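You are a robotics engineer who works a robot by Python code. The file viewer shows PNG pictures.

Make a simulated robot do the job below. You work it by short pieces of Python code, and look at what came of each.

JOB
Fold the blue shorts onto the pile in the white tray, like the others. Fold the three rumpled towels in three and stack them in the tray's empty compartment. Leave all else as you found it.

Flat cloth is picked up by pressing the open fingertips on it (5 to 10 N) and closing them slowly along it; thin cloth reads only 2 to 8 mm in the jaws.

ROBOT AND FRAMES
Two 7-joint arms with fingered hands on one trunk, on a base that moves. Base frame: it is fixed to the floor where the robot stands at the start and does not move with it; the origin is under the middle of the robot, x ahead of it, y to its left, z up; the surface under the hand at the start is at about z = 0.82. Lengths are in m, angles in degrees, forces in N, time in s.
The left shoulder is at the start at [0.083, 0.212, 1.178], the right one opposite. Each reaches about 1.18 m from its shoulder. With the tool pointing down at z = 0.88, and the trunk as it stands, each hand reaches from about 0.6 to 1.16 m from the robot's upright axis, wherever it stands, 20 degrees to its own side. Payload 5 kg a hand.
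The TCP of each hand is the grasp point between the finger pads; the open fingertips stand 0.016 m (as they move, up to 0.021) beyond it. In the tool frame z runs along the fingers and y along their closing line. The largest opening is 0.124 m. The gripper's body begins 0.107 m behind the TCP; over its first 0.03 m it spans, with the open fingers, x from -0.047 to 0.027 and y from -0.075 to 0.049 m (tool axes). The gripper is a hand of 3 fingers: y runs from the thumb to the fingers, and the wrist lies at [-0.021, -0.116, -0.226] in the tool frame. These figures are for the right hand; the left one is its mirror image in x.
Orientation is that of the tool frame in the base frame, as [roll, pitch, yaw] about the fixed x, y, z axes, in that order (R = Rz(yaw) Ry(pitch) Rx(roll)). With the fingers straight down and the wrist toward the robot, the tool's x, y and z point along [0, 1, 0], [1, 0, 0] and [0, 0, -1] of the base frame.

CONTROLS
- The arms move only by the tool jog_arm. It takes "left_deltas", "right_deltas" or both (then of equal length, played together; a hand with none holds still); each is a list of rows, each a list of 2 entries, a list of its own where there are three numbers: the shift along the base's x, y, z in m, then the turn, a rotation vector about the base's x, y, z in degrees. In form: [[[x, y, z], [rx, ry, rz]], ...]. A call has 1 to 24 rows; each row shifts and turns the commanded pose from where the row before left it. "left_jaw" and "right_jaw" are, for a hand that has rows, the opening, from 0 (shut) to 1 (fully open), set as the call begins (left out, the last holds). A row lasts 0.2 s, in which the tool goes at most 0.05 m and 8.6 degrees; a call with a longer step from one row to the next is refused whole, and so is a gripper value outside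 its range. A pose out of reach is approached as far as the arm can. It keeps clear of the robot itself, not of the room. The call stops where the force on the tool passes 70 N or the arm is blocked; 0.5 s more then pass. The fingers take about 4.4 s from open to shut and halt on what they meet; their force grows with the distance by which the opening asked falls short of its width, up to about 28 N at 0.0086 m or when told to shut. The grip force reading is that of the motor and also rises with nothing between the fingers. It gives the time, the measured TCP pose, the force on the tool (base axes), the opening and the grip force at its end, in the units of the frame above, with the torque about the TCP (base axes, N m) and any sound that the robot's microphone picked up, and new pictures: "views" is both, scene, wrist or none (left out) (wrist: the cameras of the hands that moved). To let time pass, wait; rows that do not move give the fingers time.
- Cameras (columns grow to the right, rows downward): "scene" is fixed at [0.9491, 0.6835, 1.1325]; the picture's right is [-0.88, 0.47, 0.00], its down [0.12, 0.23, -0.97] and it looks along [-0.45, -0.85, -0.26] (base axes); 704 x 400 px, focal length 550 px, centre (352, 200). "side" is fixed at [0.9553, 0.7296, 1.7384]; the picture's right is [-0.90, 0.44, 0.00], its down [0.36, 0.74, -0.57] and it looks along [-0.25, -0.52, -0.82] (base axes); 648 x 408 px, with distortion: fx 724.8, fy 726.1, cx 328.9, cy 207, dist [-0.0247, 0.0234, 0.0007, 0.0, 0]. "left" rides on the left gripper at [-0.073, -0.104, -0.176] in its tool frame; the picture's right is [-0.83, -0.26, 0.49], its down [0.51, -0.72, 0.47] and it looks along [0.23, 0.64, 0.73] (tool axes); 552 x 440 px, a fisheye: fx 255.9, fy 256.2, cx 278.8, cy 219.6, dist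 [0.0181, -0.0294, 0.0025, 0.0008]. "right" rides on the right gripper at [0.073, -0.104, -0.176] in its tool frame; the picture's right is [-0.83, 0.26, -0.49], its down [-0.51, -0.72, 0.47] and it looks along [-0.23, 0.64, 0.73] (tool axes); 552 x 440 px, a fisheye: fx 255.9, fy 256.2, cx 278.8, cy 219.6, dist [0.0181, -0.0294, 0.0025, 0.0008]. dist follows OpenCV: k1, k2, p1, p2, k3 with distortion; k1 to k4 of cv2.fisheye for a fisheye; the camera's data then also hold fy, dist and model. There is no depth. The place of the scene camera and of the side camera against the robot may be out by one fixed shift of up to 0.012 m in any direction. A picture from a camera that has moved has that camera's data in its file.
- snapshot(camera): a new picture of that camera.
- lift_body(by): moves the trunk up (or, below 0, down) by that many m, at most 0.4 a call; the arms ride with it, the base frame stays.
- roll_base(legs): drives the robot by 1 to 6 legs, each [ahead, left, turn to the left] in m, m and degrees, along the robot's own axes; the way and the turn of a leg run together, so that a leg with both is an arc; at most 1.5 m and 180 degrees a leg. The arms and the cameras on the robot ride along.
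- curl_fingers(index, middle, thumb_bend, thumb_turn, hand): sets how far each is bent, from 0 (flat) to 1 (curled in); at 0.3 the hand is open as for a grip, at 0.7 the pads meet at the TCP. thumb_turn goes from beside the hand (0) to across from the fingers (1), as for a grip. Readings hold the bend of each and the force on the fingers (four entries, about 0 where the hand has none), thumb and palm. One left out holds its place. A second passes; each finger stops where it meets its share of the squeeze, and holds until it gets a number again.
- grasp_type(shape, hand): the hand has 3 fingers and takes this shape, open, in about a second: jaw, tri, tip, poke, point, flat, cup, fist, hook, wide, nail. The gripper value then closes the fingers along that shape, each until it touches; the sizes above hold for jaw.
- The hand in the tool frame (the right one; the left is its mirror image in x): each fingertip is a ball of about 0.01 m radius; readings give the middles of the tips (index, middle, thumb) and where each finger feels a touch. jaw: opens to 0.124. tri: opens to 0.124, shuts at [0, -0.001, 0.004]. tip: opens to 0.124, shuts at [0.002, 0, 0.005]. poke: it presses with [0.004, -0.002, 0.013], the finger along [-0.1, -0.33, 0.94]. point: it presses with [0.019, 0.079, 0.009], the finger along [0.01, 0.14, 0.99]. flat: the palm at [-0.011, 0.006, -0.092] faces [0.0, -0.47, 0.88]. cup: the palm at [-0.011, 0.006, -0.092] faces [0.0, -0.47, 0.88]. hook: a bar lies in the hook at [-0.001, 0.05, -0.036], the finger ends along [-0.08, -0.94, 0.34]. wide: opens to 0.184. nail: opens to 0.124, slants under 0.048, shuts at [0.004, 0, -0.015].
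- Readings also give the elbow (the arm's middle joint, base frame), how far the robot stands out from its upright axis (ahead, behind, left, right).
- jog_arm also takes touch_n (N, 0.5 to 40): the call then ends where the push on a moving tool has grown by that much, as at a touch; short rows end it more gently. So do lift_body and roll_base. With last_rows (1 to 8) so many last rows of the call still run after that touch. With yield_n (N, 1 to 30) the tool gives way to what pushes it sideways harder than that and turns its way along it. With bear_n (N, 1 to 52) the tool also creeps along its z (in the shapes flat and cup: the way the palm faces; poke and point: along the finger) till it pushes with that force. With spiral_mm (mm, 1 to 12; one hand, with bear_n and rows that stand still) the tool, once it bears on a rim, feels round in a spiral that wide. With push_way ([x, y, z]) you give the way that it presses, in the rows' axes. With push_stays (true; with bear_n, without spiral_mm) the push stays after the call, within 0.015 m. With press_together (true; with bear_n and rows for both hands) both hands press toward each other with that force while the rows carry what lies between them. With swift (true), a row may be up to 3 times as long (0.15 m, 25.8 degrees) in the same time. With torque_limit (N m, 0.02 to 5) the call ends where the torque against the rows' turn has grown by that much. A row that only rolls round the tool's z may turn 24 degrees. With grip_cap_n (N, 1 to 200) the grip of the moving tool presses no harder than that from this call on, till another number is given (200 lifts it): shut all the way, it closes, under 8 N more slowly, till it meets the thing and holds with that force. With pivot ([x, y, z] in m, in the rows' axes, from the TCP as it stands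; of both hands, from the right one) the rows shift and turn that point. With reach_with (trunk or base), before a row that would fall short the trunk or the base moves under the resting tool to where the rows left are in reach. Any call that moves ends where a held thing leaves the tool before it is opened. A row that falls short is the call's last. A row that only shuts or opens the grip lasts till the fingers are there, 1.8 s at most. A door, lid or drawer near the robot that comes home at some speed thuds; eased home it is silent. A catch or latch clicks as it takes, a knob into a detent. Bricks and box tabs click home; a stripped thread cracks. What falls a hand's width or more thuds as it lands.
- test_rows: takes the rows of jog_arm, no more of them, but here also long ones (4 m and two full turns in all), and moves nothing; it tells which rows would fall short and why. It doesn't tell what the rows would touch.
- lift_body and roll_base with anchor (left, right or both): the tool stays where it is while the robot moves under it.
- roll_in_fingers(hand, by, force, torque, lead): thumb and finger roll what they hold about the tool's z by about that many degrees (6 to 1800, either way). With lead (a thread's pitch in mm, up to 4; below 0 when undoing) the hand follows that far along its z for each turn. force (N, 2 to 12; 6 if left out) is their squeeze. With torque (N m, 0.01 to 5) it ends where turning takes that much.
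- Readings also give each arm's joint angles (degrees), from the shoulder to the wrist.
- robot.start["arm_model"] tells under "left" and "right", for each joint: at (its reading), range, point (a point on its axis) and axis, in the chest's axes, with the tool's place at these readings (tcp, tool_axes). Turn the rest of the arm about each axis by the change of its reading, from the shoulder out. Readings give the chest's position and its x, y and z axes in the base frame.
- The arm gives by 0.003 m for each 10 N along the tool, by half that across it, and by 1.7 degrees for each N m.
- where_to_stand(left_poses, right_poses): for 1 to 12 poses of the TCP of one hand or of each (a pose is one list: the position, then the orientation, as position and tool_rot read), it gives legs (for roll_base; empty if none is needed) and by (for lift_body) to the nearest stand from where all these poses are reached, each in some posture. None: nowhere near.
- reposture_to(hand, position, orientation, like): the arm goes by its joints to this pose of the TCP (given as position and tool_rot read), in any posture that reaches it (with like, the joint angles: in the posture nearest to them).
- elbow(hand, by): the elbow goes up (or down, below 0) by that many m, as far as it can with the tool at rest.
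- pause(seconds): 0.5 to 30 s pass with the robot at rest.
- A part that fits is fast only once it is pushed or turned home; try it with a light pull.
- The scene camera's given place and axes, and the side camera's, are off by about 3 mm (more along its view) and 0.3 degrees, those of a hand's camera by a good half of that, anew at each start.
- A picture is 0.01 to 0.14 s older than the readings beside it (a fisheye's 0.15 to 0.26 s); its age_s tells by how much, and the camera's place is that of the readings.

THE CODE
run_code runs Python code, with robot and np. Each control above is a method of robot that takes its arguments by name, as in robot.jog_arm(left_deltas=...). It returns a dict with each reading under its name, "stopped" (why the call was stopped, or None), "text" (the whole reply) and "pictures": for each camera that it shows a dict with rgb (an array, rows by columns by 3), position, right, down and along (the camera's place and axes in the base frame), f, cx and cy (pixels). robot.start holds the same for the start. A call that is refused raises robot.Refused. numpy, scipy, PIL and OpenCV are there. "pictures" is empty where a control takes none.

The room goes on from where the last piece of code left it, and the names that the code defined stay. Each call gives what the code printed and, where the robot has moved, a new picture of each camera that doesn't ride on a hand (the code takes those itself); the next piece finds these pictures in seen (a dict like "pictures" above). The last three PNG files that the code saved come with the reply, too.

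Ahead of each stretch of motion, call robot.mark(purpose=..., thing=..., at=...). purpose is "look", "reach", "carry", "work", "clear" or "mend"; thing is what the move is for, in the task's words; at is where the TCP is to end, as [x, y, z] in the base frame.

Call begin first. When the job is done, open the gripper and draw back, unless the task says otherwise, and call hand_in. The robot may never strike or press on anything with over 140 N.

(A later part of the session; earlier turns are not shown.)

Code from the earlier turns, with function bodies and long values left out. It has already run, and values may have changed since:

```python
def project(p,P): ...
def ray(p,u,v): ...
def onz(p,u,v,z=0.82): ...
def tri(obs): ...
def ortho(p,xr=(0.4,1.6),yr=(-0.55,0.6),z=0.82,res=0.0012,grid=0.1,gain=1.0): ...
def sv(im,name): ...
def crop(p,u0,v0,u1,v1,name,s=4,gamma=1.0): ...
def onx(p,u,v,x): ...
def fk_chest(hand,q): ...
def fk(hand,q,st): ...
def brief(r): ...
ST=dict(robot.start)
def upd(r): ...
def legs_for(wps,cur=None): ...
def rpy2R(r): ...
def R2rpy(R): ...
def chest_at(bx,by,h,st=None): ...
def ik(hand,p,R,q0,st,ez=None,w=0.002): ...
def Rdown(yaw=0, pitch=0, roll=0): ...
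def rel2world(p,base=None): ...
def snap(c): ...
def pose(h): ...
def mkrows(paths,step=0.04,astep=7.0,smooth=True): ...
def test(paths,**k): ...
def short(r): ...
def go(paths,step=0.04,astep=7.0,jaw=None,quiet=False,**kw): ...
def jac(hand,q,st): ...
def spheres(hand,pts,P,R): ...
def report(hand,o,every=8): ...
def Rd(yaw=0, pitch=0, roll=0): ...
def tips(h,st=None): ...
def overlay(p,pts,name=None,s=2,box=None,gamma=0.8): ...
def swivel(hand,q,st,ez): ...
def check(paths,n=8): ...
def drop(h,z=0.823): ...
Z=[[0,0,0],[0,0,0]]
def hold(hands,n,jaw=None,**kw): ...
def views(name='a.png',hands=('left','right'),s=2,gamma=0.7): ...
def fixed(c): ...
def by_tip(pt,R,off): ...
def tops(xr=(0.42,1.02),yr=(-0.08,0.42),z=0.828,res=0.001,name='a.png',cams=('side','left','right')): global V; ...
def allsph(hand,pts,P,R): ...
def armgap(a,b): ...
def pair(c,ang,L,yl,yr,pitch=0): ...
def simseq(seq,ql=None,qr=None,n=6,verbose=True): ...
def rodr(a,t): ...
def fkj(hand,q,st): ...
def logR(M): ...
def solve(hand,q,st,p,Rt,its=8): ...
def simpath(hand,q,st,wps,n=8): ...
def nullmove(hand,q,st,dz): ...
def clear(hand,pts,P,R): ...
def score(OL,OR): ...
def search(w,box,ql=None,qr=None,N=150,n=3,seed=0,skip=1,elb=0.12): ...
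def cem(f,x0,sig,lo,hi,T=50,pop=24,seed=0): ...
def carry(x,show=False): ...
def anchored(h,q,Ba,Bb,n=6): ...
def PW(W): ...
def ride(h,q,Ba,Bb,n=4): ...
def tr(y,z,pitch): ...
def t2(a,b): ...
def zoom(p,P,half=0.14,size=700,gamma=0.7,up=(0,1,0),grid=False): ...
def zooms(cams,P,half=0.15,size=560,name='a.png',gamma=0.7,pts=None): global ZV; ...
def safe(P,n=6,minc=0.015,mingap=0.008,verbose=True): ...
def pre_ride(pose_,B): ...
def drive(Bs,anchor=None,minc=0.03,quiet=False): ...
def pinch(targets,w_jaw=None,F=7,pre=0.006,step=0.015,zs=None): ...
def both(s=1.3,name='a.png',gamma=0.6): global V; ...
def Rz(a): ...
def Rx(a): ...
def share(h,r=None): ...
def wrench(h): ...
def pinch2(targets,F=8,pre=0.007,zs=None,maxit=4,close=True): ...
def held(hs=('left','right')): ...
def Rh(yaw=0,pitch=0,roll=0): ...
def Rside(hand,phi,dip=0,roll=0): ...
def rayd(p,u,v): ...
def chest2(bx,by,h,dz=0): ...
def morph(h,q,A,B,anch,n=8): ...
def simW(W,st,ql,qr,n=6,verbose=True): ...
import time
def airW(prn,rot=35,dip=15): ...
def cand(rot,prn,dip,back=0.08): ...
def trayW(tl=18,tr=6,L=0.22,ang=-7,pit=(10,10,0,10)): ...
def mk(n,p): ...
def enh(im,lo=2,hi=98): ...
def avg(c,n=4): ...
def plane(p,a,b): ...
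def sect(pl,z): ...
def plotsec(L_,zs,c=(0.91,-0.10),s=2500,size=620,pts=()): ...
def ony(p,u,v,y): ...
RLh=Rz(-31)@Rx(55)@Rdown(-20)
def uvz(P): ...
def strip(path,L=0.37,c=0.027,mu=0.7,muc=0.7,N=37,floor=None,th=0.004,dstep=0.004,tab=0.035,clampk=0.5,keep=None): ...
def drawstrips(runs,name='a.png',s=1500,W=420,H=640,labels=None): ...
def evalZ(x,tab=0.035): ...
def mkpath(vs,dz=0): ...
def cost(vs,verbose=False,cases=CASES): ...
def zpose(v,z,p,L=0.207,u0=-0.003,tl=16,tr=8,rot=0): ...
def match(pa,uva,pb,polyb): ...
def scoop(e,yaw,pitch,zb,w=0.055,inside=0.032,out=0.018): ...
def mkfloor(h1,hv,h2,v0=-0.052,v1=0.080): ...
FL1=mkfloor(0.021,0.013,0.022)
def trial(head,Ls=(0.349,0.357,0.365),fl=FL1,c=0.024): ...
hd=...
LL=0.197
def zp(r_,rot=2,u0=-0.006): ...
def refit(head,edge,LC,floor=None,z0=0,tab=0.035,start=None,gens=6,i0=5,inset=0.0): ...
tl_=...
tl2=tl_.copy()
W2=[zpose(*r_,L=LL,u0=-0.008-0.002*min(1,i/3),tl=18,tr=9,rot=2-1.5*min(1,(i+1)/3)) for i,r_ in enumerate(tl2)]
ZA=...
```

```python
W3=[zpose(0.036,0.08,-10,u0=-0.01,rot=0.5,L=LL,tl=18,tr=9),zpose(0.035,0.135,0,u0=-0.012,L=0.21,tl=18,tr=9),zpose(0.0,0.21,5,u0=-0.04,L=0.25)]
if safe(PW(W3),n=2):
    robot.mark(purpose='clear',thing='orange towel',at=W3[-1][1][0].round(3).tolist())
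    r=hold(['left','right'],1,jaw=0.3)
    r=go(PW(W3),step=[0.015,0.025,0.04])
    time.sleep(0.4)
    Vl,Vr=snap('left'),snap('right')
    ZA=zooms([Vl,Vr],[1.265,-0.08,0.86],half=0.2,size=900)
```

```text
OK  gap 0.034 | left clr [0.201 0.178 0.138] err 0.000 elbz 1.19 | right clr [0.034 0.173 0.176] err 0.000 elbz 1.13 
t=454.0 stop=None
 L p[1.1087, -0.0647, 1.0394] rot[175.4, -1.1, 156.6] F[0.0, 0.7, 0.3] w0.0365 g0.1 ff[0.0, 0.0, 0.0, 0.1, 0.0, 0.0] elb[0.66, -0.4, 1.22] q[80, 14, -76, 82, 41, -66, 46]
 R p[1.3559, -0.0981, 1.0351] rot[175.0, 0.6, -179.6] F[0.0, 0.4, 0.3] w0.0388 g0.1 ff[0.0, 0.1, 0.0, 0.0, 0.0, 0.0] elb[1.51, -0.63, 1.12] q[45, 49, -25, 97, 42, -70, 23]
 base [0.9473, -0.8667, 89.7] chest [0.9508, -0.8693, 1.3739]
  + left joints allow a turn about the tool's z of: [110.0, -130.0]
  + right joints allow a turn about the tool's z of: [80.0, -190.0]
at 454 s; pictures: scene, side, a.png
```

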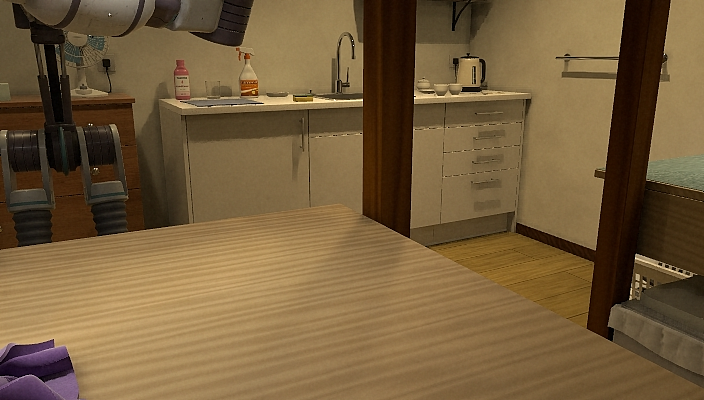

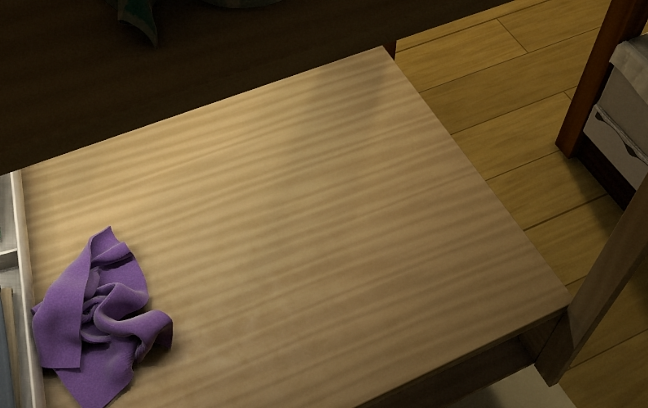

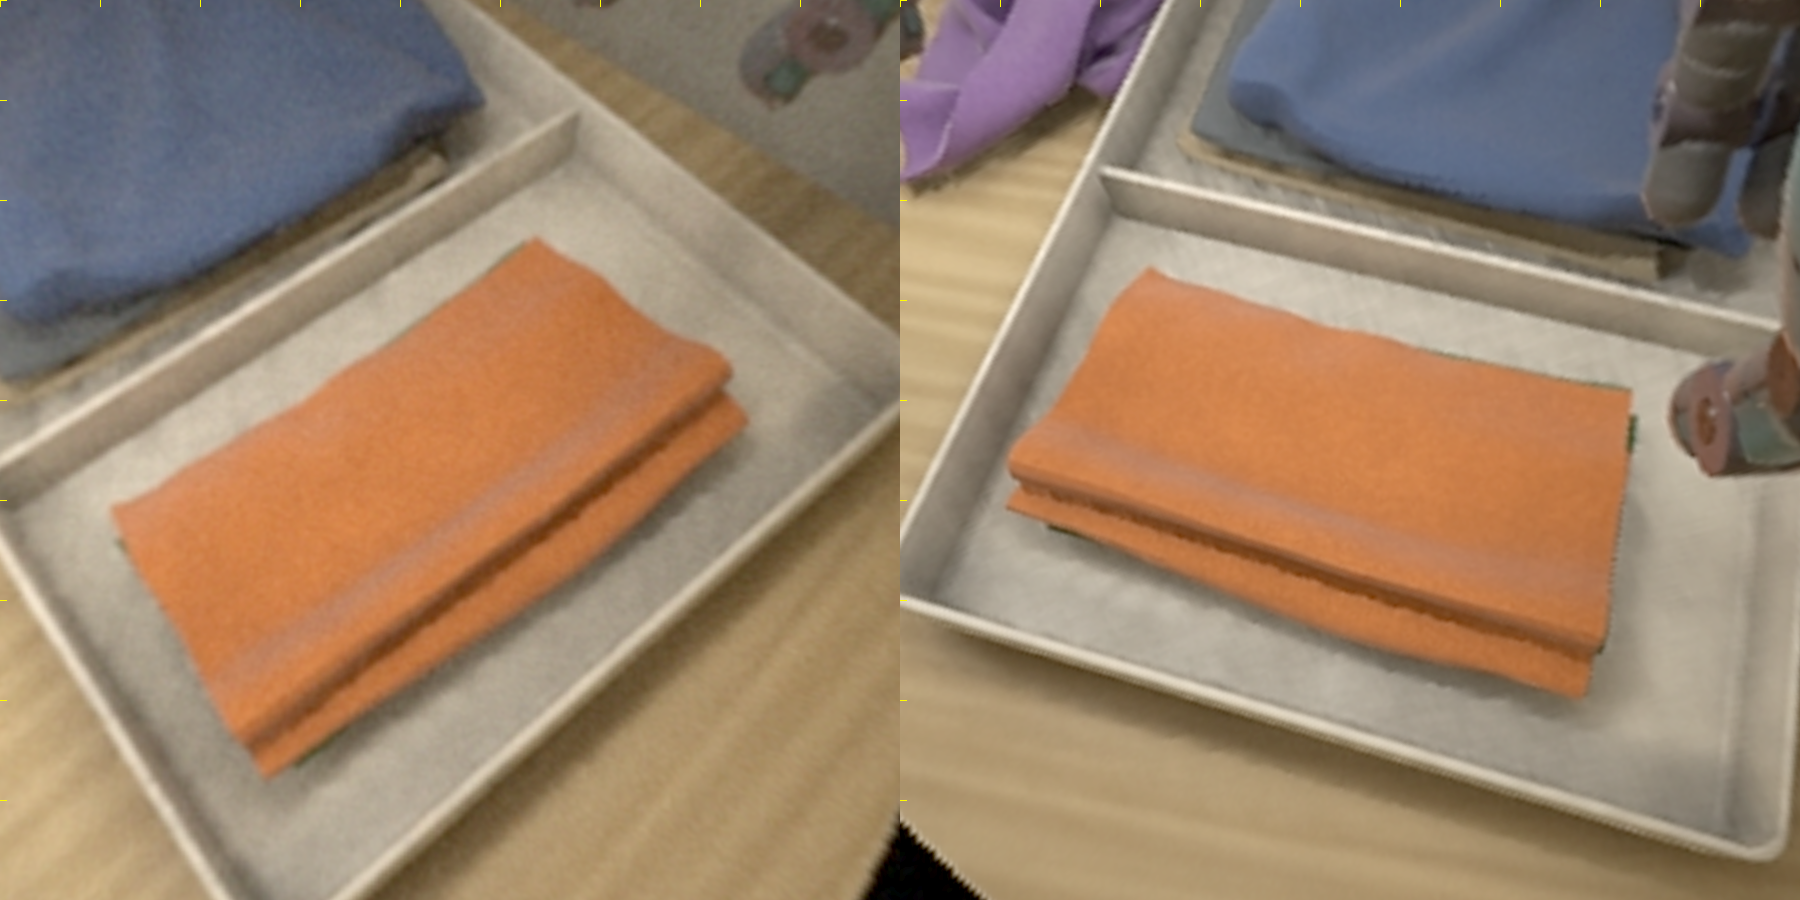

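```python
for nm,a,b in [('edgeL',(266,779),(106,508)),('edgeR',(749,421),(684,699)),('foldL',(243,745),(108,466)),('foldR',(732,368),(703,640)),('farL',(110,508),(250,267)),('farR',(536,236),(731,390))]:
    X=tri([(ZA[0],*a),(ZA[1],*b)]); print(nm,uvz(X[0]),X[1])
S,C=avg('side',2),avg('scene',2); Vl,Vr=avg('left',2),avg('right',2)
ZP=zooms([S,C,Vr],[1.0,0.10,0.845],half=0.085,size=620,name='a.png')
ZP2=zooms([S,Vr],[1.04,0.19,0.85],half=0.16,size=900,name='b.png')
```

```text
edgeL [-0.149 -0.058  0.85 ] [0.0017 0.0017]
edgeR [ 0.112 -0.07   0.85 ] [0.0015 0.0015]
foldL [-0.148 -0.045  0.866] [0.0003 0.0003]
foldR [ 0.11  -0.051  0.876] [0.0008 0.0008]
farL [-0.139  0.087  0.837] [0.0023 0.0023]
farR [0.111 0.075 0.85 ] [0.0018 0.0018]
at 454 s; pictures: a.png, b.png
```

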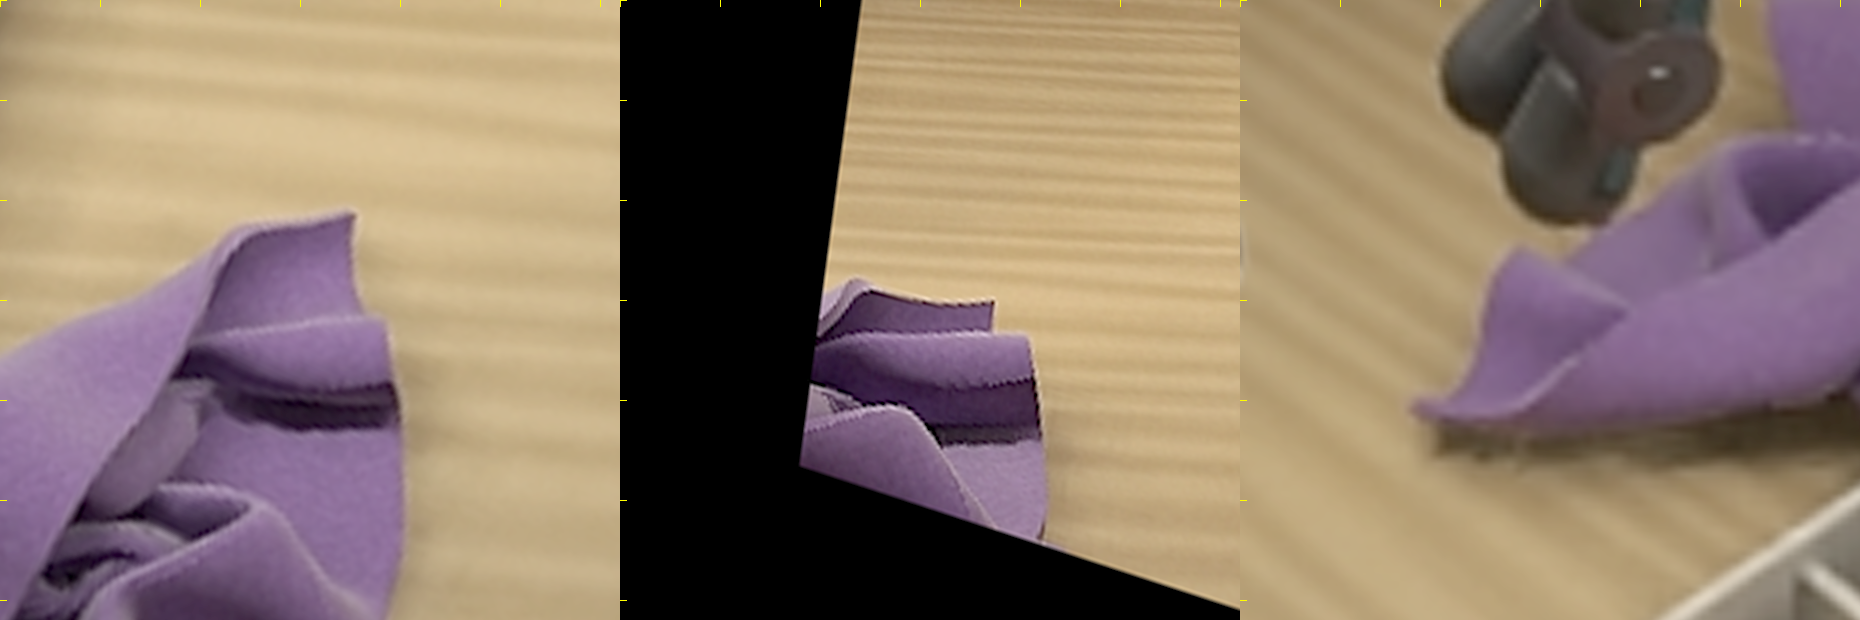

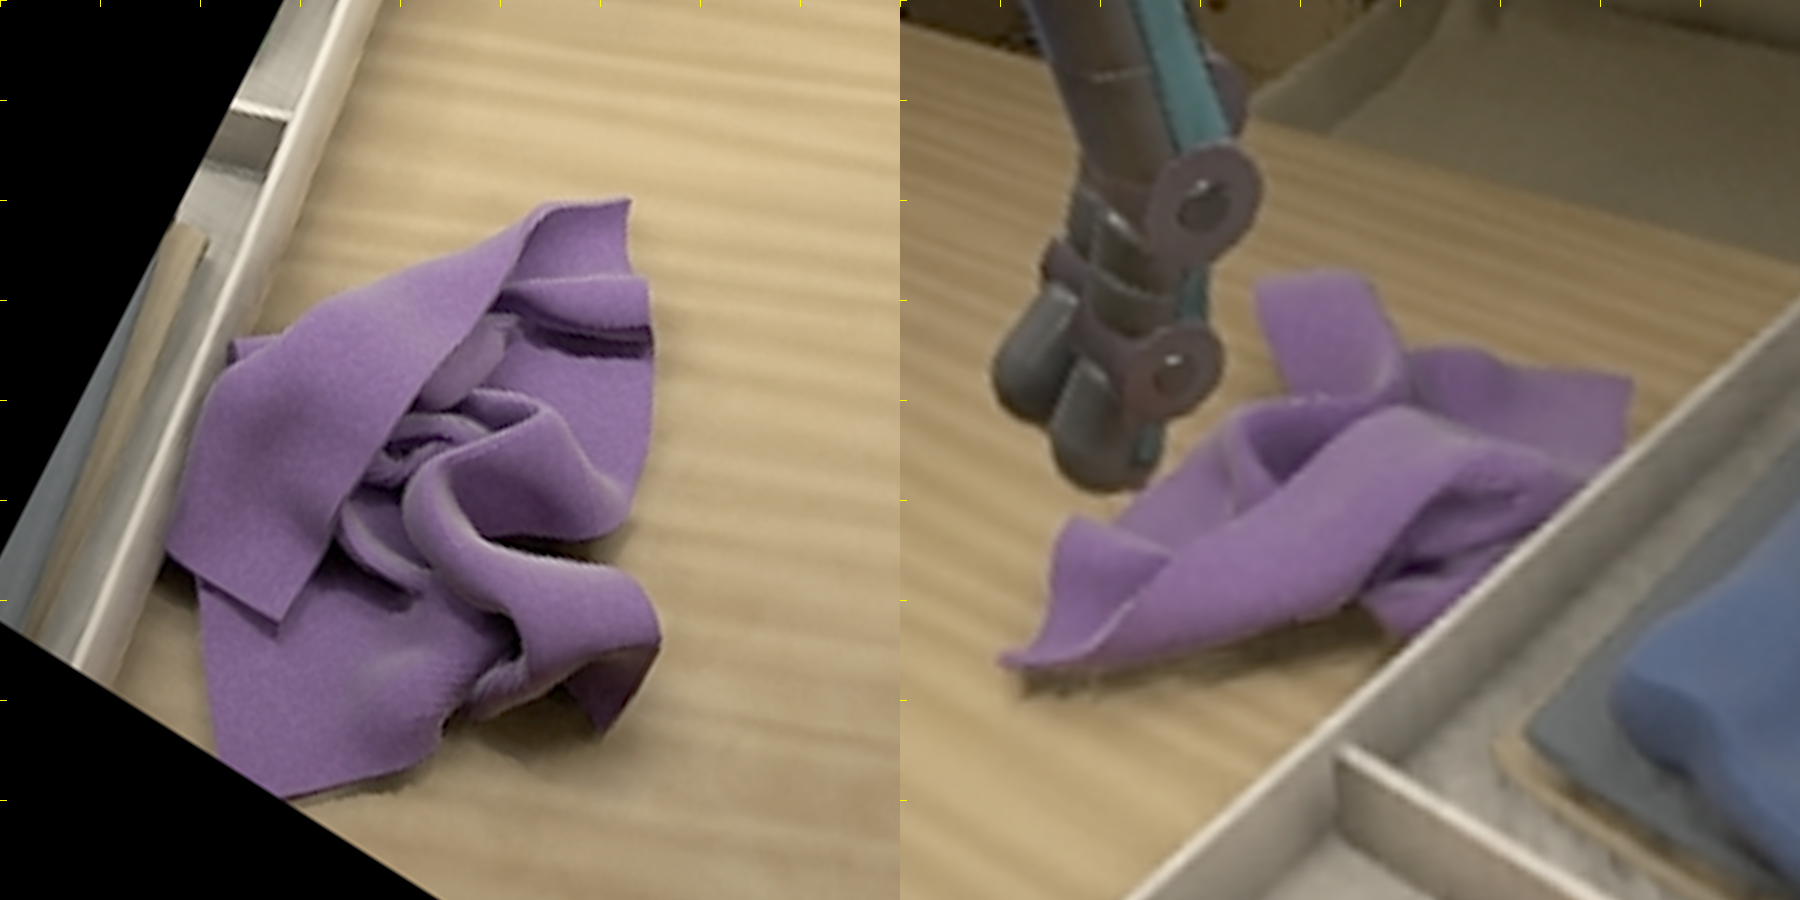

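```python
print('P1',tri([(ZP[0],355,213),(ZP[1],995-620,301),(ZP[2],1412-1240,403)]),tri([(ZP[0],355,213),(ZP[1],995-620,301)]))
es=[(375,301),(330,302),(290,296),(260,285),(240,280),(225,292),(205,318),(198,335)]
for uv in [(320,218),(280,224),(245,232),(225,258),(205,310)]: print('edge',match(ZP[0],uv,ZP[1],es))
rs=[(410,338),(370,334),(300,334),(250,338),(200,346)]
print('ridge end',tri([(ZP[0],386,322),(ZP[1],1029-620,338)]),tri([(ZP[0],386,322),(ZP[1],1029-620,338),(ZP[2],1515-1240,248)]))
for uv in [(330,320),(260,328),(200,345)]: print('ridge',match(ZP[0],uv,ZP[1],rs))
print('valley',[onz(ZP[0],358,300,z).round(3) for z in (0.823,0.83)])
er=[(100,660),(150,665),(190,645),(215,610),(270,560),(330,515),(400,455),(470,412),(510,407),(560,425),(680,475)]
pts=[match(ZP2[0],uv,ZP2[1],er)[0] for uv in [(630,199),(545,207),(515,260),(460,335),(410,400),(375,455)]]+[onz(ZP2[0],335,520,0.865),onz(ZP2[0],277,622,0.845)]
print(np.array(pts).round(3),np.linalg.norm(np.diff(pts,axis=0),axis=1).sum())
```

```text
P1 (array([0.9873, 0.0575, 0.8305]), array([0.0036, 0.0036, 0.001 ])) (array([0.9877, 0.0503, 0.8247]), array([0.0028, 0.0028]))
edge (array([1.0001, 0.0538, 0.8258]), array([0.0001, 0.0001]), array([323., 301.]))
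edge (array([1.0112, 0.0607, 0.8311]), array([0., 0.]), array([283., 293.]))
edge (array([1.0203, 0.0698, 0.8386]), array([0., 0.]), array([248., 282.]))
edge (array([1.025 , 0.0811, 0.8413]), array([0., 0.]), array([228., 290.]))
edge (array([1.029 , 0.0993, 0.8413]), array([0., 0.]), array([206., 317.]))
ridge end (array([0.9761, 0.0955, 0.8353]), array([0.0032, 0.0032])) (array([0.976 , 0.1093, 0.8468]), array([0.0053, 0.0055, 0.0023]))
ridge (array([0.9945, 0.0967, 0.8363]), array([0.0002, 0.0002]), array([331., 334.]))
ridge (array([1.0137, 0.101 , 0.8366]), array([0.0001, 0.0001]), array([260., 337.]))
ridge (array([1.0297, 0.1079, 0.8366]), array([0.0001, 0.0001]), array([200., 346.]))
valley [array([0.988, 0.08 , 0.823]), array([0.988, 0.085, 0.83 ])]
[[0.99  0.057 0.833]
 [1.021 0.079 0.851]
 [1.028 0.11  0.858]
 [1.042 0.155 0.871]
 [1.054 0.187 0.874]
 [1.064 0.205 0.865]
 [1.073 0.233 0.865]
 [1.089 0.265 0.845]] 0.25079554008186117
at 454 s; pictures: none, as the robot has not moved
```

```python
HEAP=(1.08,1.5,-0.2,0.4,0,0.88)
for yaw,pit in [(25,18),(15,18)]:
    R=Rdown(yaw,pit); p=np.array([1.014,0.073,0.848]); Rp=(np.array([1.28,-0.12,1.06]),Rdown(35,20))
    W=[((p+[0,0,0.05],R),Rp),((p,R),Rp),((p+[-0.02,-0.03,0.15],Rdown(10,25)),Rp),((np.array([0.95,-0.02,1.2]),Rdown(-20,40)),(np.array([1.2,-0.14,1.09]),Rside('right',155,40))),((np.array([0.93,-0.06,1.315]),RLh),(np.array([1.075,-0.15,1.12]),Rside('right',168,14)))]
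    simW(W,ST,ST['left_joint angles'],ST['right_joint angles'],n=4); print(test(PW(W[:2])))
```

```text
left maxerr 0.000 min clear post/table/shelf [0.093 0.052 0.078]
    [1.01 0.07 0.9 ] [ 73.  -0. -78.  47.   6. -70.  87.] elb [ 0.78 -0.42  1.16] [0.2  0.1  0.17]
    [1.01 0.07 0.85] [ 71.  -3. -79.  40.   4. -65.  90.] elb [ 0.8  -0.43  1.15] [0.31 0.05 0.27]
    [0.99 0.04 1.  ] [ 75.  15. -79.  75.   6. -70.  81.] elb [ 0.65 -0.42  1.18] [0.19 0.09 0.22]
    [ 0.95 -0.02  1.2 ] [ 83.  38. -77. 103.  11. -46.  70.] elb [ 0.47 -0.46  1.27] [0.12 0.24 0.11]
    [ 0.93 -0.06  1.32] [ 91.  49. -81. 106.  12. -15.  57.] elb [ 0.4  -0.51  1.33] [0.09 0.39 0.08]
right maxerr 0.000 min clear post/table/shelf [0.056 0.186 0.188]
    [ 1.28 -0.12  1.06] [ 39.  53. -23.  99.  74. -51. -16.] elb [ 1.53 -0.67  1.13] [0.06 0.25 0.19]
    [ 1.28 -0.12  1.06] [ 39.  53. -23.  99.  74. -51. -16.] elb [ 1.53 -0.67  1.13] [0.06 0.25 0.21]
    [ 1.28 -0.12  1.06] [ 39.  53. -23.  99.  74. -51. -16.] elb [ 1.53 -0.67  1.13] [0.06 0.25 0.21]
    [ 1.2  -0.14  1.09] [ 28.  39.  -9. 113.  43. -60.  67.] elb [ 1.46 -0.7   1.03] [0.07 0.24 0.22]
    [ 1.08 -0.15  1.12] [ 26.  30. -11. 109.  65. -43.  56.] elb [ 1.39 -0.7   0.98] [0.16 0.19 0.24]
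armgap [0.09  0.112 0.107 0.143 0.217]
['every row is in reach']
left maxerr 0.000 min clear post/table/shelf [0.093 0.058 0.078]
    [1.01 0.07 0.9 ] [ 72.   4. -77.  54.   7. -63.  81.] elb [ 0.74 -0.42  1.16] [0.19 0.1  0.17]
    [1.01 0.07 0.85] [ 70.   2. -78.  47.   5. -59.  84.] elb [ 0.76 -0.43  1.14] [0.27 0.06 0.28]
    [0.99 0.04 1.  ] [ 74.  15. -78.  75.   5. -70.  80.] elb [ 0.65 -0.42  1.18] [0.19 0.09 0.22]
    [ 0.95 -0.02  1.2 ] [ 82.  38. -76. 103.  12. -47.  68.] elb [ 0.48 -0.46  1.26] [0.12 0.24 0.11]
    [ 0.93 -0.06  1.32] [ 91.  48. -80. 106.  14. -15.  55.] elb [ 0.4  -0.51  1.33] [0.09 0.39 0.08]
right maxerr 0.000 min clear post/table/shelf [0.056 0.186 0.188]
    [ 1.28 -0.12  1.06] [ 39.  53. -23.  99.  74. -51. -16.] elb [ 1.53 -0.67  1.13] [0.06 0.25 0.19]
    [ 1.28 -0.12  1.06] [ 39.  53. -23.  99.  74. -51. -16.] elb [ 1.53 -0.67  1.13] [0.06 0.25 0.21]
    [ 1.28 -0.12  1.06] [ 39.  53. -23.  99.  74. -51. -16.] elb [ 1.53 -0.67  1.13] [0.06 0.25 0.21]
    [ 1.2  -0.14  1.09] [ 28.  39.  -9. 113.  43. -60.  67.] elb [ 1.46 -0.7   1.03] [0.07 0.24 0.22]
    [ 1.08 -0.15  1.12] [ 26.  30. -11. 109.  65. -43.  56.] elb [ 1.39 -0.7   0.98] [0.16 0.19 0.24]
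armgap [0.105 0.121 0.114 0.143 0.217]
['every row is in reach']
at 454 s; pictures: scene, side
```

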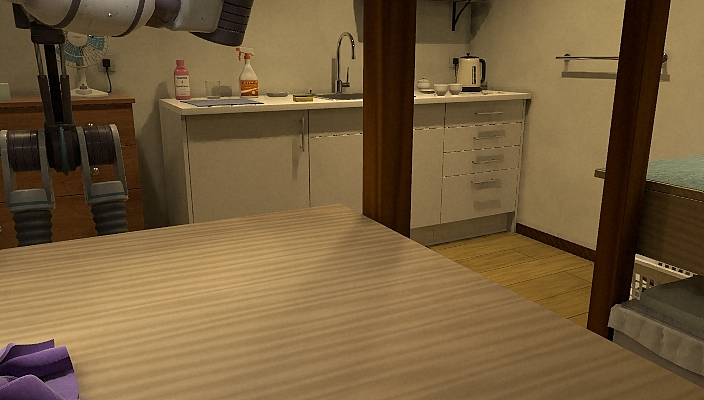

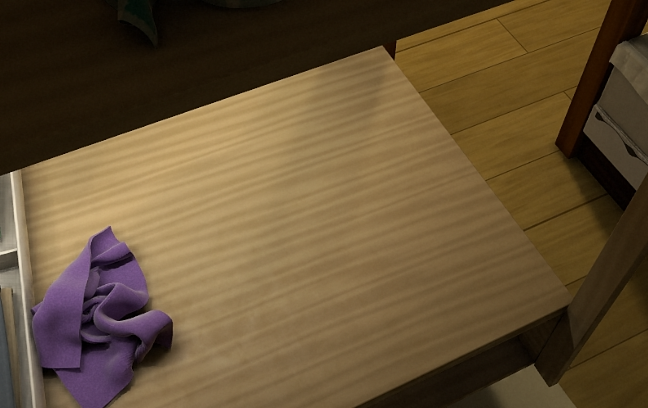

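```python
R=Rdown(24,18); p=np.array([1.012,0.068,0.848])
P={'left':[([1.05,0.01,0.97],Rdown(5,12)),(p+[0,0,0.045],R)]}
if safe(P):
    robot.mark(purpose='reach',thing='purple towel',at=p.tolist())
    r=go(P,jaw={'left':0.27}); time.sleep(0.4)
    S,C,Vl,Vr=fixed('side'),fixed('scene'),avg('left',2),avg('right',2); T=tips('left'); print(T)
    ZP=zooms([S,C,Vl],[1.005,0.075,0.855],half=0.065,size=620,name='a.png',pts=list(T)+[[0.988,0.055,0.831],[1.011,0.064,0.837],[1.021,0.076,0.847]])
    ZP2=zooms([Vr],[1.005,0.075,0.855],half=0.08,size=620,name='b.png',pts=list(T)+[[0.988,0.055,0.831],[1.011,0.064,0.837],[1.021,0.076,0.847]])
```

```text
OK  gap 0.082 | left clr [0.189 0.096 0.149] err 0.000 elbz 1.16 
t=456.1 stop=None
 L p[1.0125, 0.068, 0.8942] rot[161.9, 0.2, -156.4] F[0.3, 0.9, 0.7] w0.0342 g0.1 ff[0.1, 0.0, 0.0, 0.0, 0.0, 0.1] elb[0.76, -0.42, 1.16] q[72, 1, -77, 50, 5, -70, 87]
 R p[1.3562, -0.0978, 1.0352] rot[175.0, 0.6, -179.6] F[0.2, 0.7, 0.5] w0.0388 g0.0 ff[0.0, 0.1, 0.1, 0.0, 0.1, 0.0] elb[1.51, -0.64, 1.12] q[45, 49, -25, 97, 42, -70, 23]
 base [0.9473, -0.8666, 89.7] chest [0.9513, -0.8692, 1.374]
  + left joints allow a turn about the tool's z of: [70.0, -30.0]
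[[1.0085 0.096  0.8984]
 [0.9871 0.0867 0.8975]
 [1.0231 0.0446 0.8826]]
at 456 s; pictures: scene, side, a.png, b.png
```

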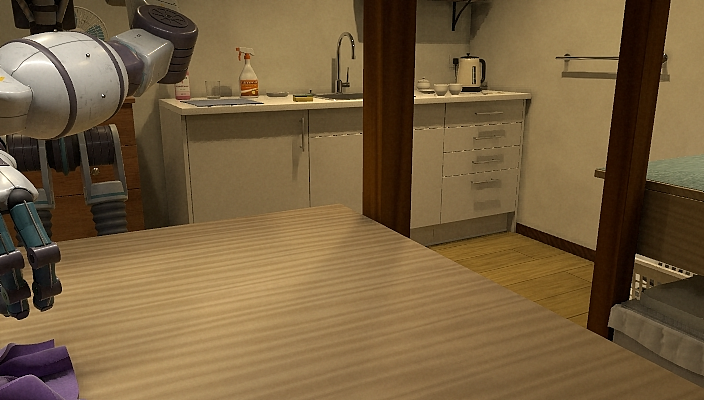

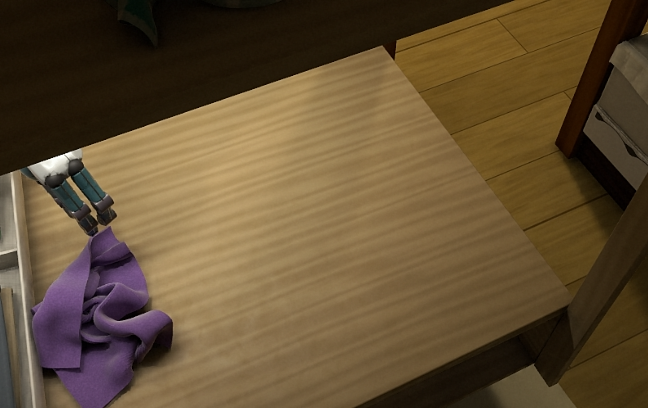

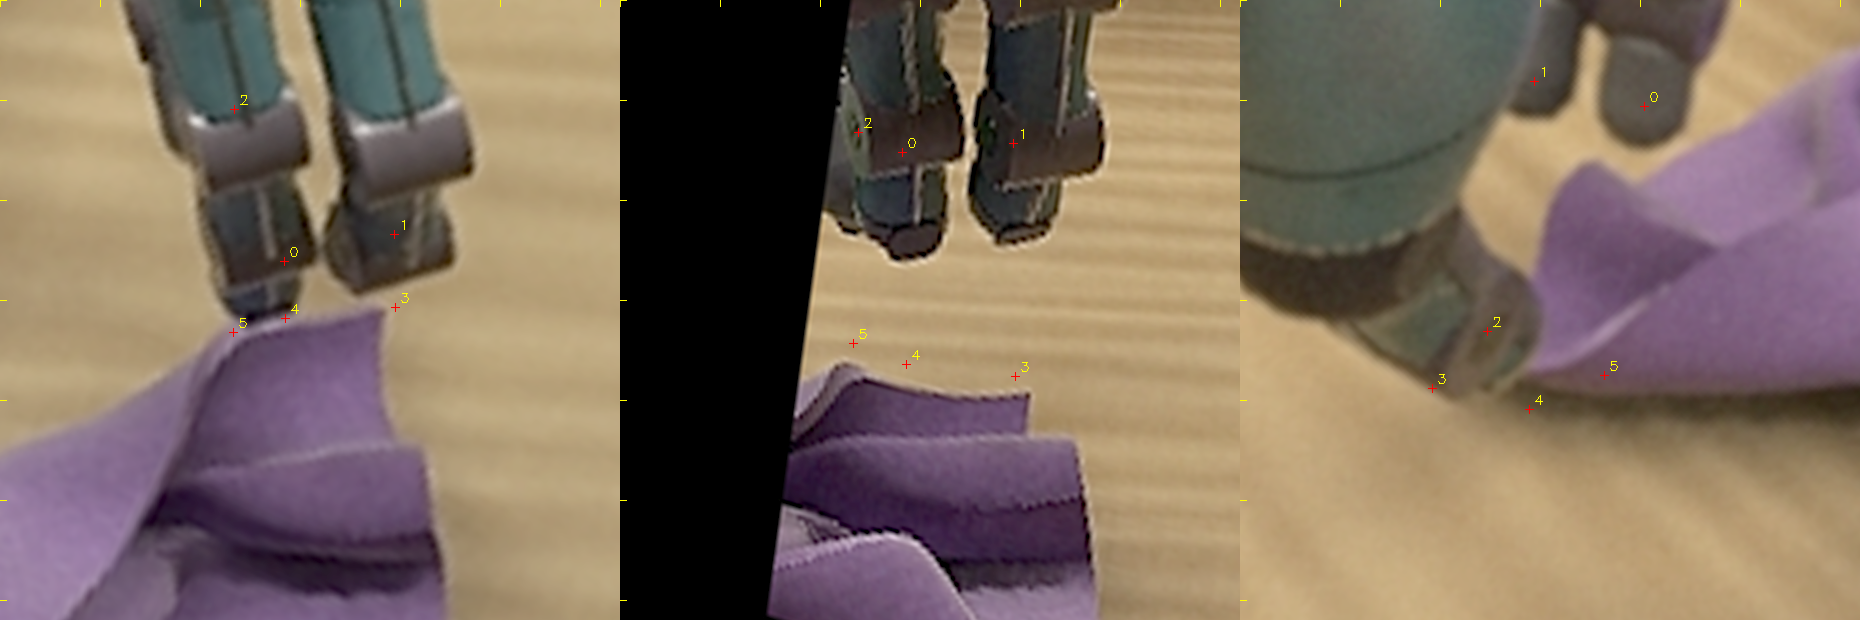

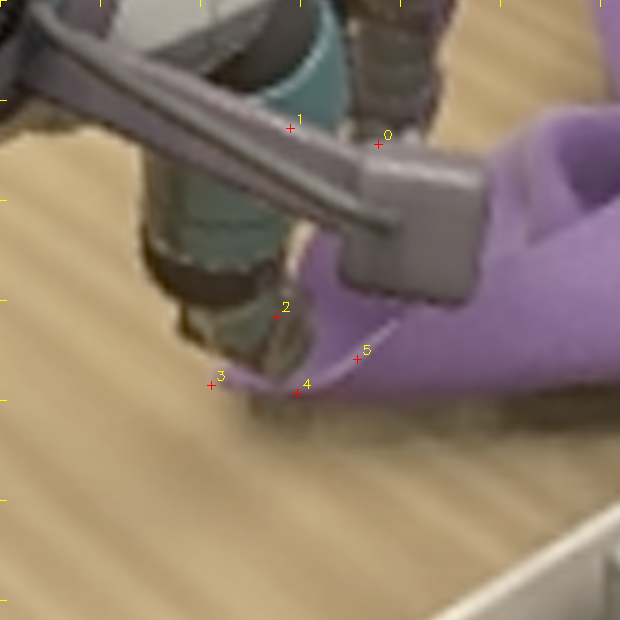

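```python
f=np.array([-np.sin(np.radians(24)),np.cos(np.radians(24)),0]); pl,R=pose('left')
p1=np.array([1.012,0.068,0.8505])+f*0.005
r=go({'left':[(p1,Rdown(24,18))]},step=0.012,quiet=True); print(ST['left_contact_force'],ST['left_position'])
rows=[[(f*0.0028+[0,0,-0.0008]).round(5).tolist(),[0,0,0]]]*6+[Z]*3
r=upd(robot.jog_arm(left_deltas=rows,left_jaw=0.0)); print(ST['left_contact_force']); held(['left'])
S,C,Vl=fixed('side'),fixed('scene'),snap('left'); ZP=zooms([S,C,Vl],[1.005,0.08,0.85],half=0.065,size=620,name='b.png')
robot.mark(purpose='carry',thing='purple towel',at=[0.93,-0.06,1.315])
r=go({'left':[(pose('left')[0]+[-0.005,-0.015,0.055],None)]},step=0.02,quiet=True); held(['left']); time.sleep(0.3)
S,C,Vl=fixed('side'),fixed('scene'),snap('left'); ZP=zooms([S,C,Vl],pose('left')[0]-[0,0,0.01],half=0.075,size=620,name='a.png')
```

```text
[0.1, 1.1, 0.3] [1.0085, 0.0716, 0.8493]
[-0.4, 1.1, 1.9]
grip {'left': (27.8, [0.0036, 0.0011, -0.0129])}
grip {'left': (28.2, [0.0036, 0.0011, -0.0129])}
at 462 s; pictures: scene, side, b.png, a.png
```

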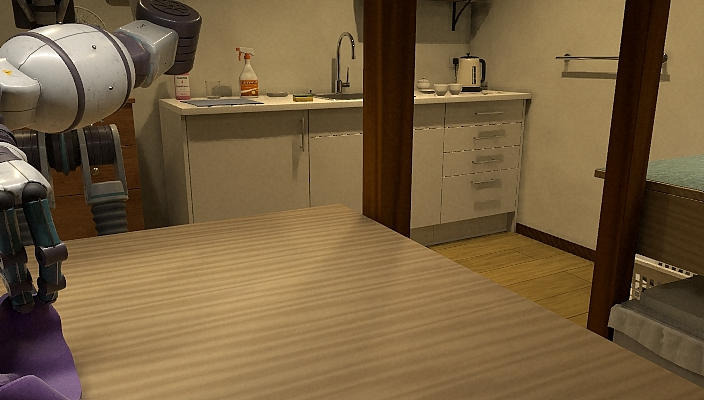

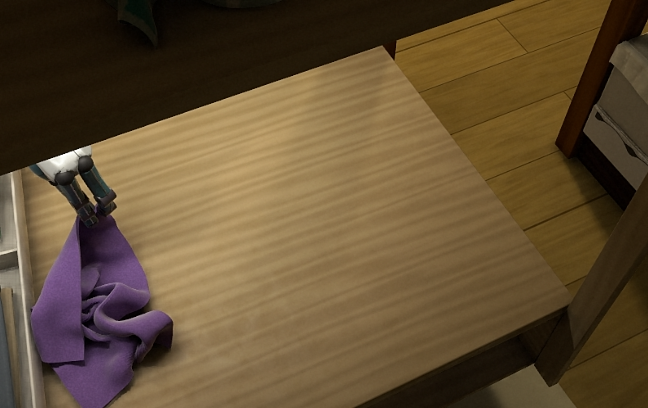

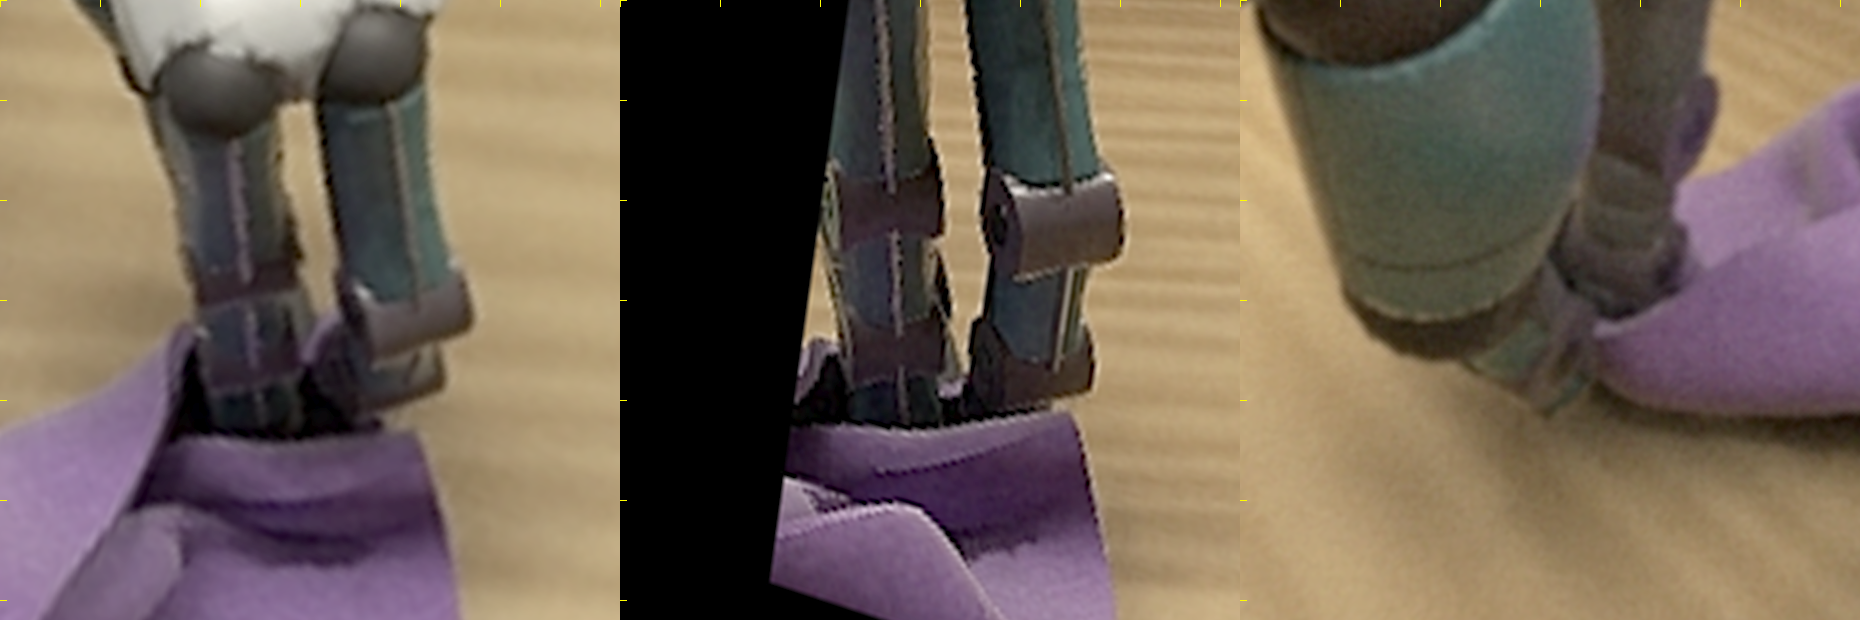

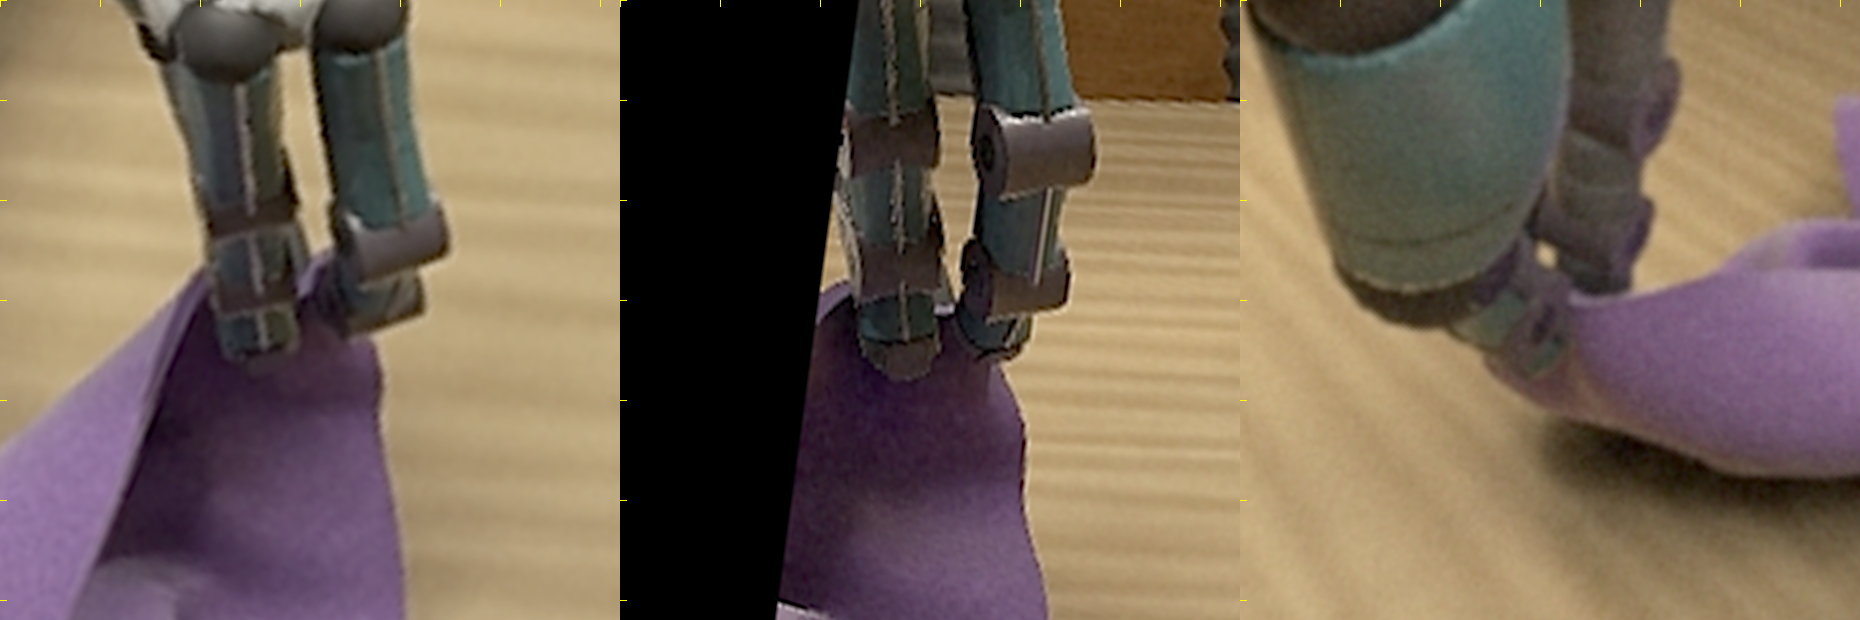

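```python
W=[((np.array([0.985,0.07,1.02]),Rdown(12,24)),(np.array([1.30,-0.12,1.06]),Rdown(25,22))),
   ((np.array([0.955,0.02,1.2]),Rdown(-18,38)),(np.array([1.2,-0.14,1.09]),Rside('right',150,42))),
   ((np.array([0.93,-0.06,1.325]),RLh),(np.array([1.085,-0.15,1.11]),Rside('right',168,14)))]
if safe(PW(W)):
    r=go(PW(W),step=0.03,jaw={'right':0.36}); held(['left']); time.sleep(3)
    C,Vl,Vr=fixed('scene'),snap('left'),snap('right')
    ZA=zooms([C,Vl,Vr],[0.94,-0.08,1.11],half=0.23,size=620)
```

```text
OK  gap 0.151 | left clr [0.092 0.124 0.072] err 0.000 elbz 1.34 | right clr [0.062 0.177 0.187] err 0.000 elbz 0.97 
t=466.6 stop=None
 L p[0.9301, -0.0599, 1.3241] rot[127.0, -16.3, 137.3] F[1.3, 2.5, -2.1] w0.0000 g27.8 ff[0.0, 0.0, 0.0, 0.0, 0.0, 0.0] elb[0.4, -0.51, 1.34] q[93, 49, -82, 106, 14, -15, 57]
 R p[1.0864, -0.1492, 1.1094] rot[-179.1, -76.0, 167.1] F[0.6, 0.4, 0.4] w0.0441 g0.1 ff[0.0, 0.0, 0.1, 0.1, 0.0, 0.0] elb[1.38, -0.7, 0.97] q[24, 27, -7, 108, 66, -45, 51]
 base [0.9473, -0.8667, 89.7] chest [0.9507, -0.8692, 1.3737]
  + left joints allow a turn about the tool's z of: [290.0, -160.0]
  + right joints allow a turn about the tool's z of: [140.0, -200.0]
grip {'left': (27.8, [0.0036, 0.0011, -0.0129])}
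at 471 s; pictures: scene, side, a.png
```

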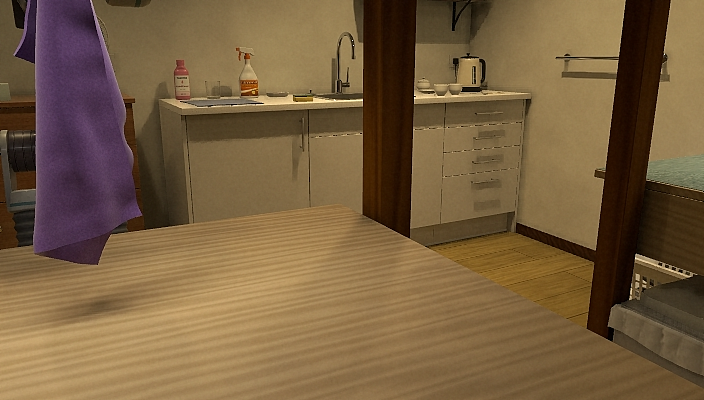

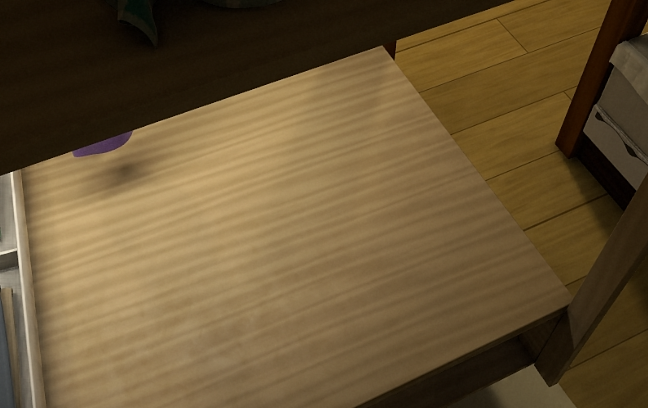

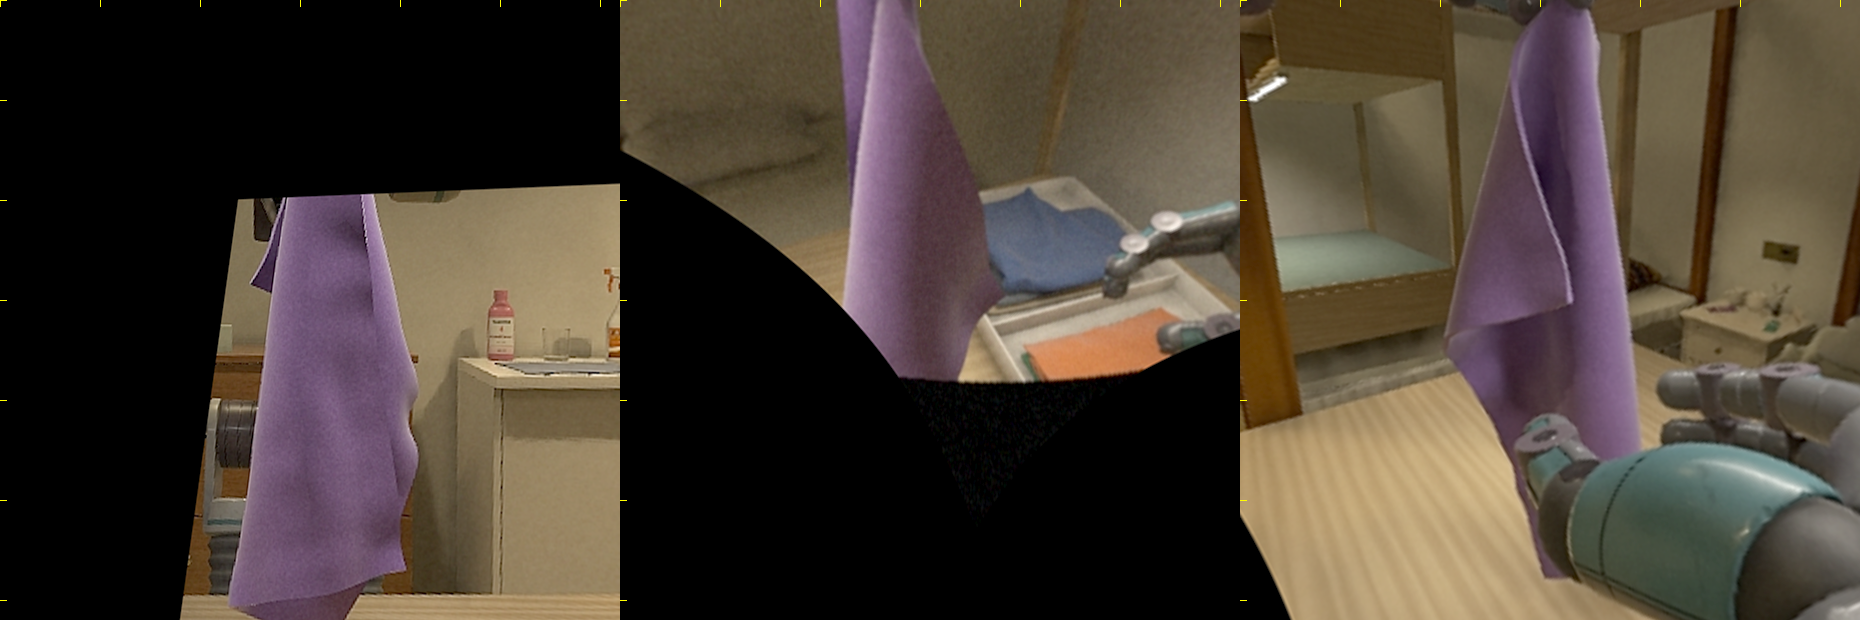

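```python
C,Vl,Vr=fixed('scene'),snap('left'),snap('right')
ZB=zooms([Vl,Vr],pose('left')[0]-[0,0,0.01],half=0.06,size=600,name='b.png',pts=list(tips('left')))
ZA=zooms([C,Vl,Vr],[0.97,-0.11,1.15],half=0.11,size=620)
```

```text
at 475 s; pictures: b.png, a.png
```

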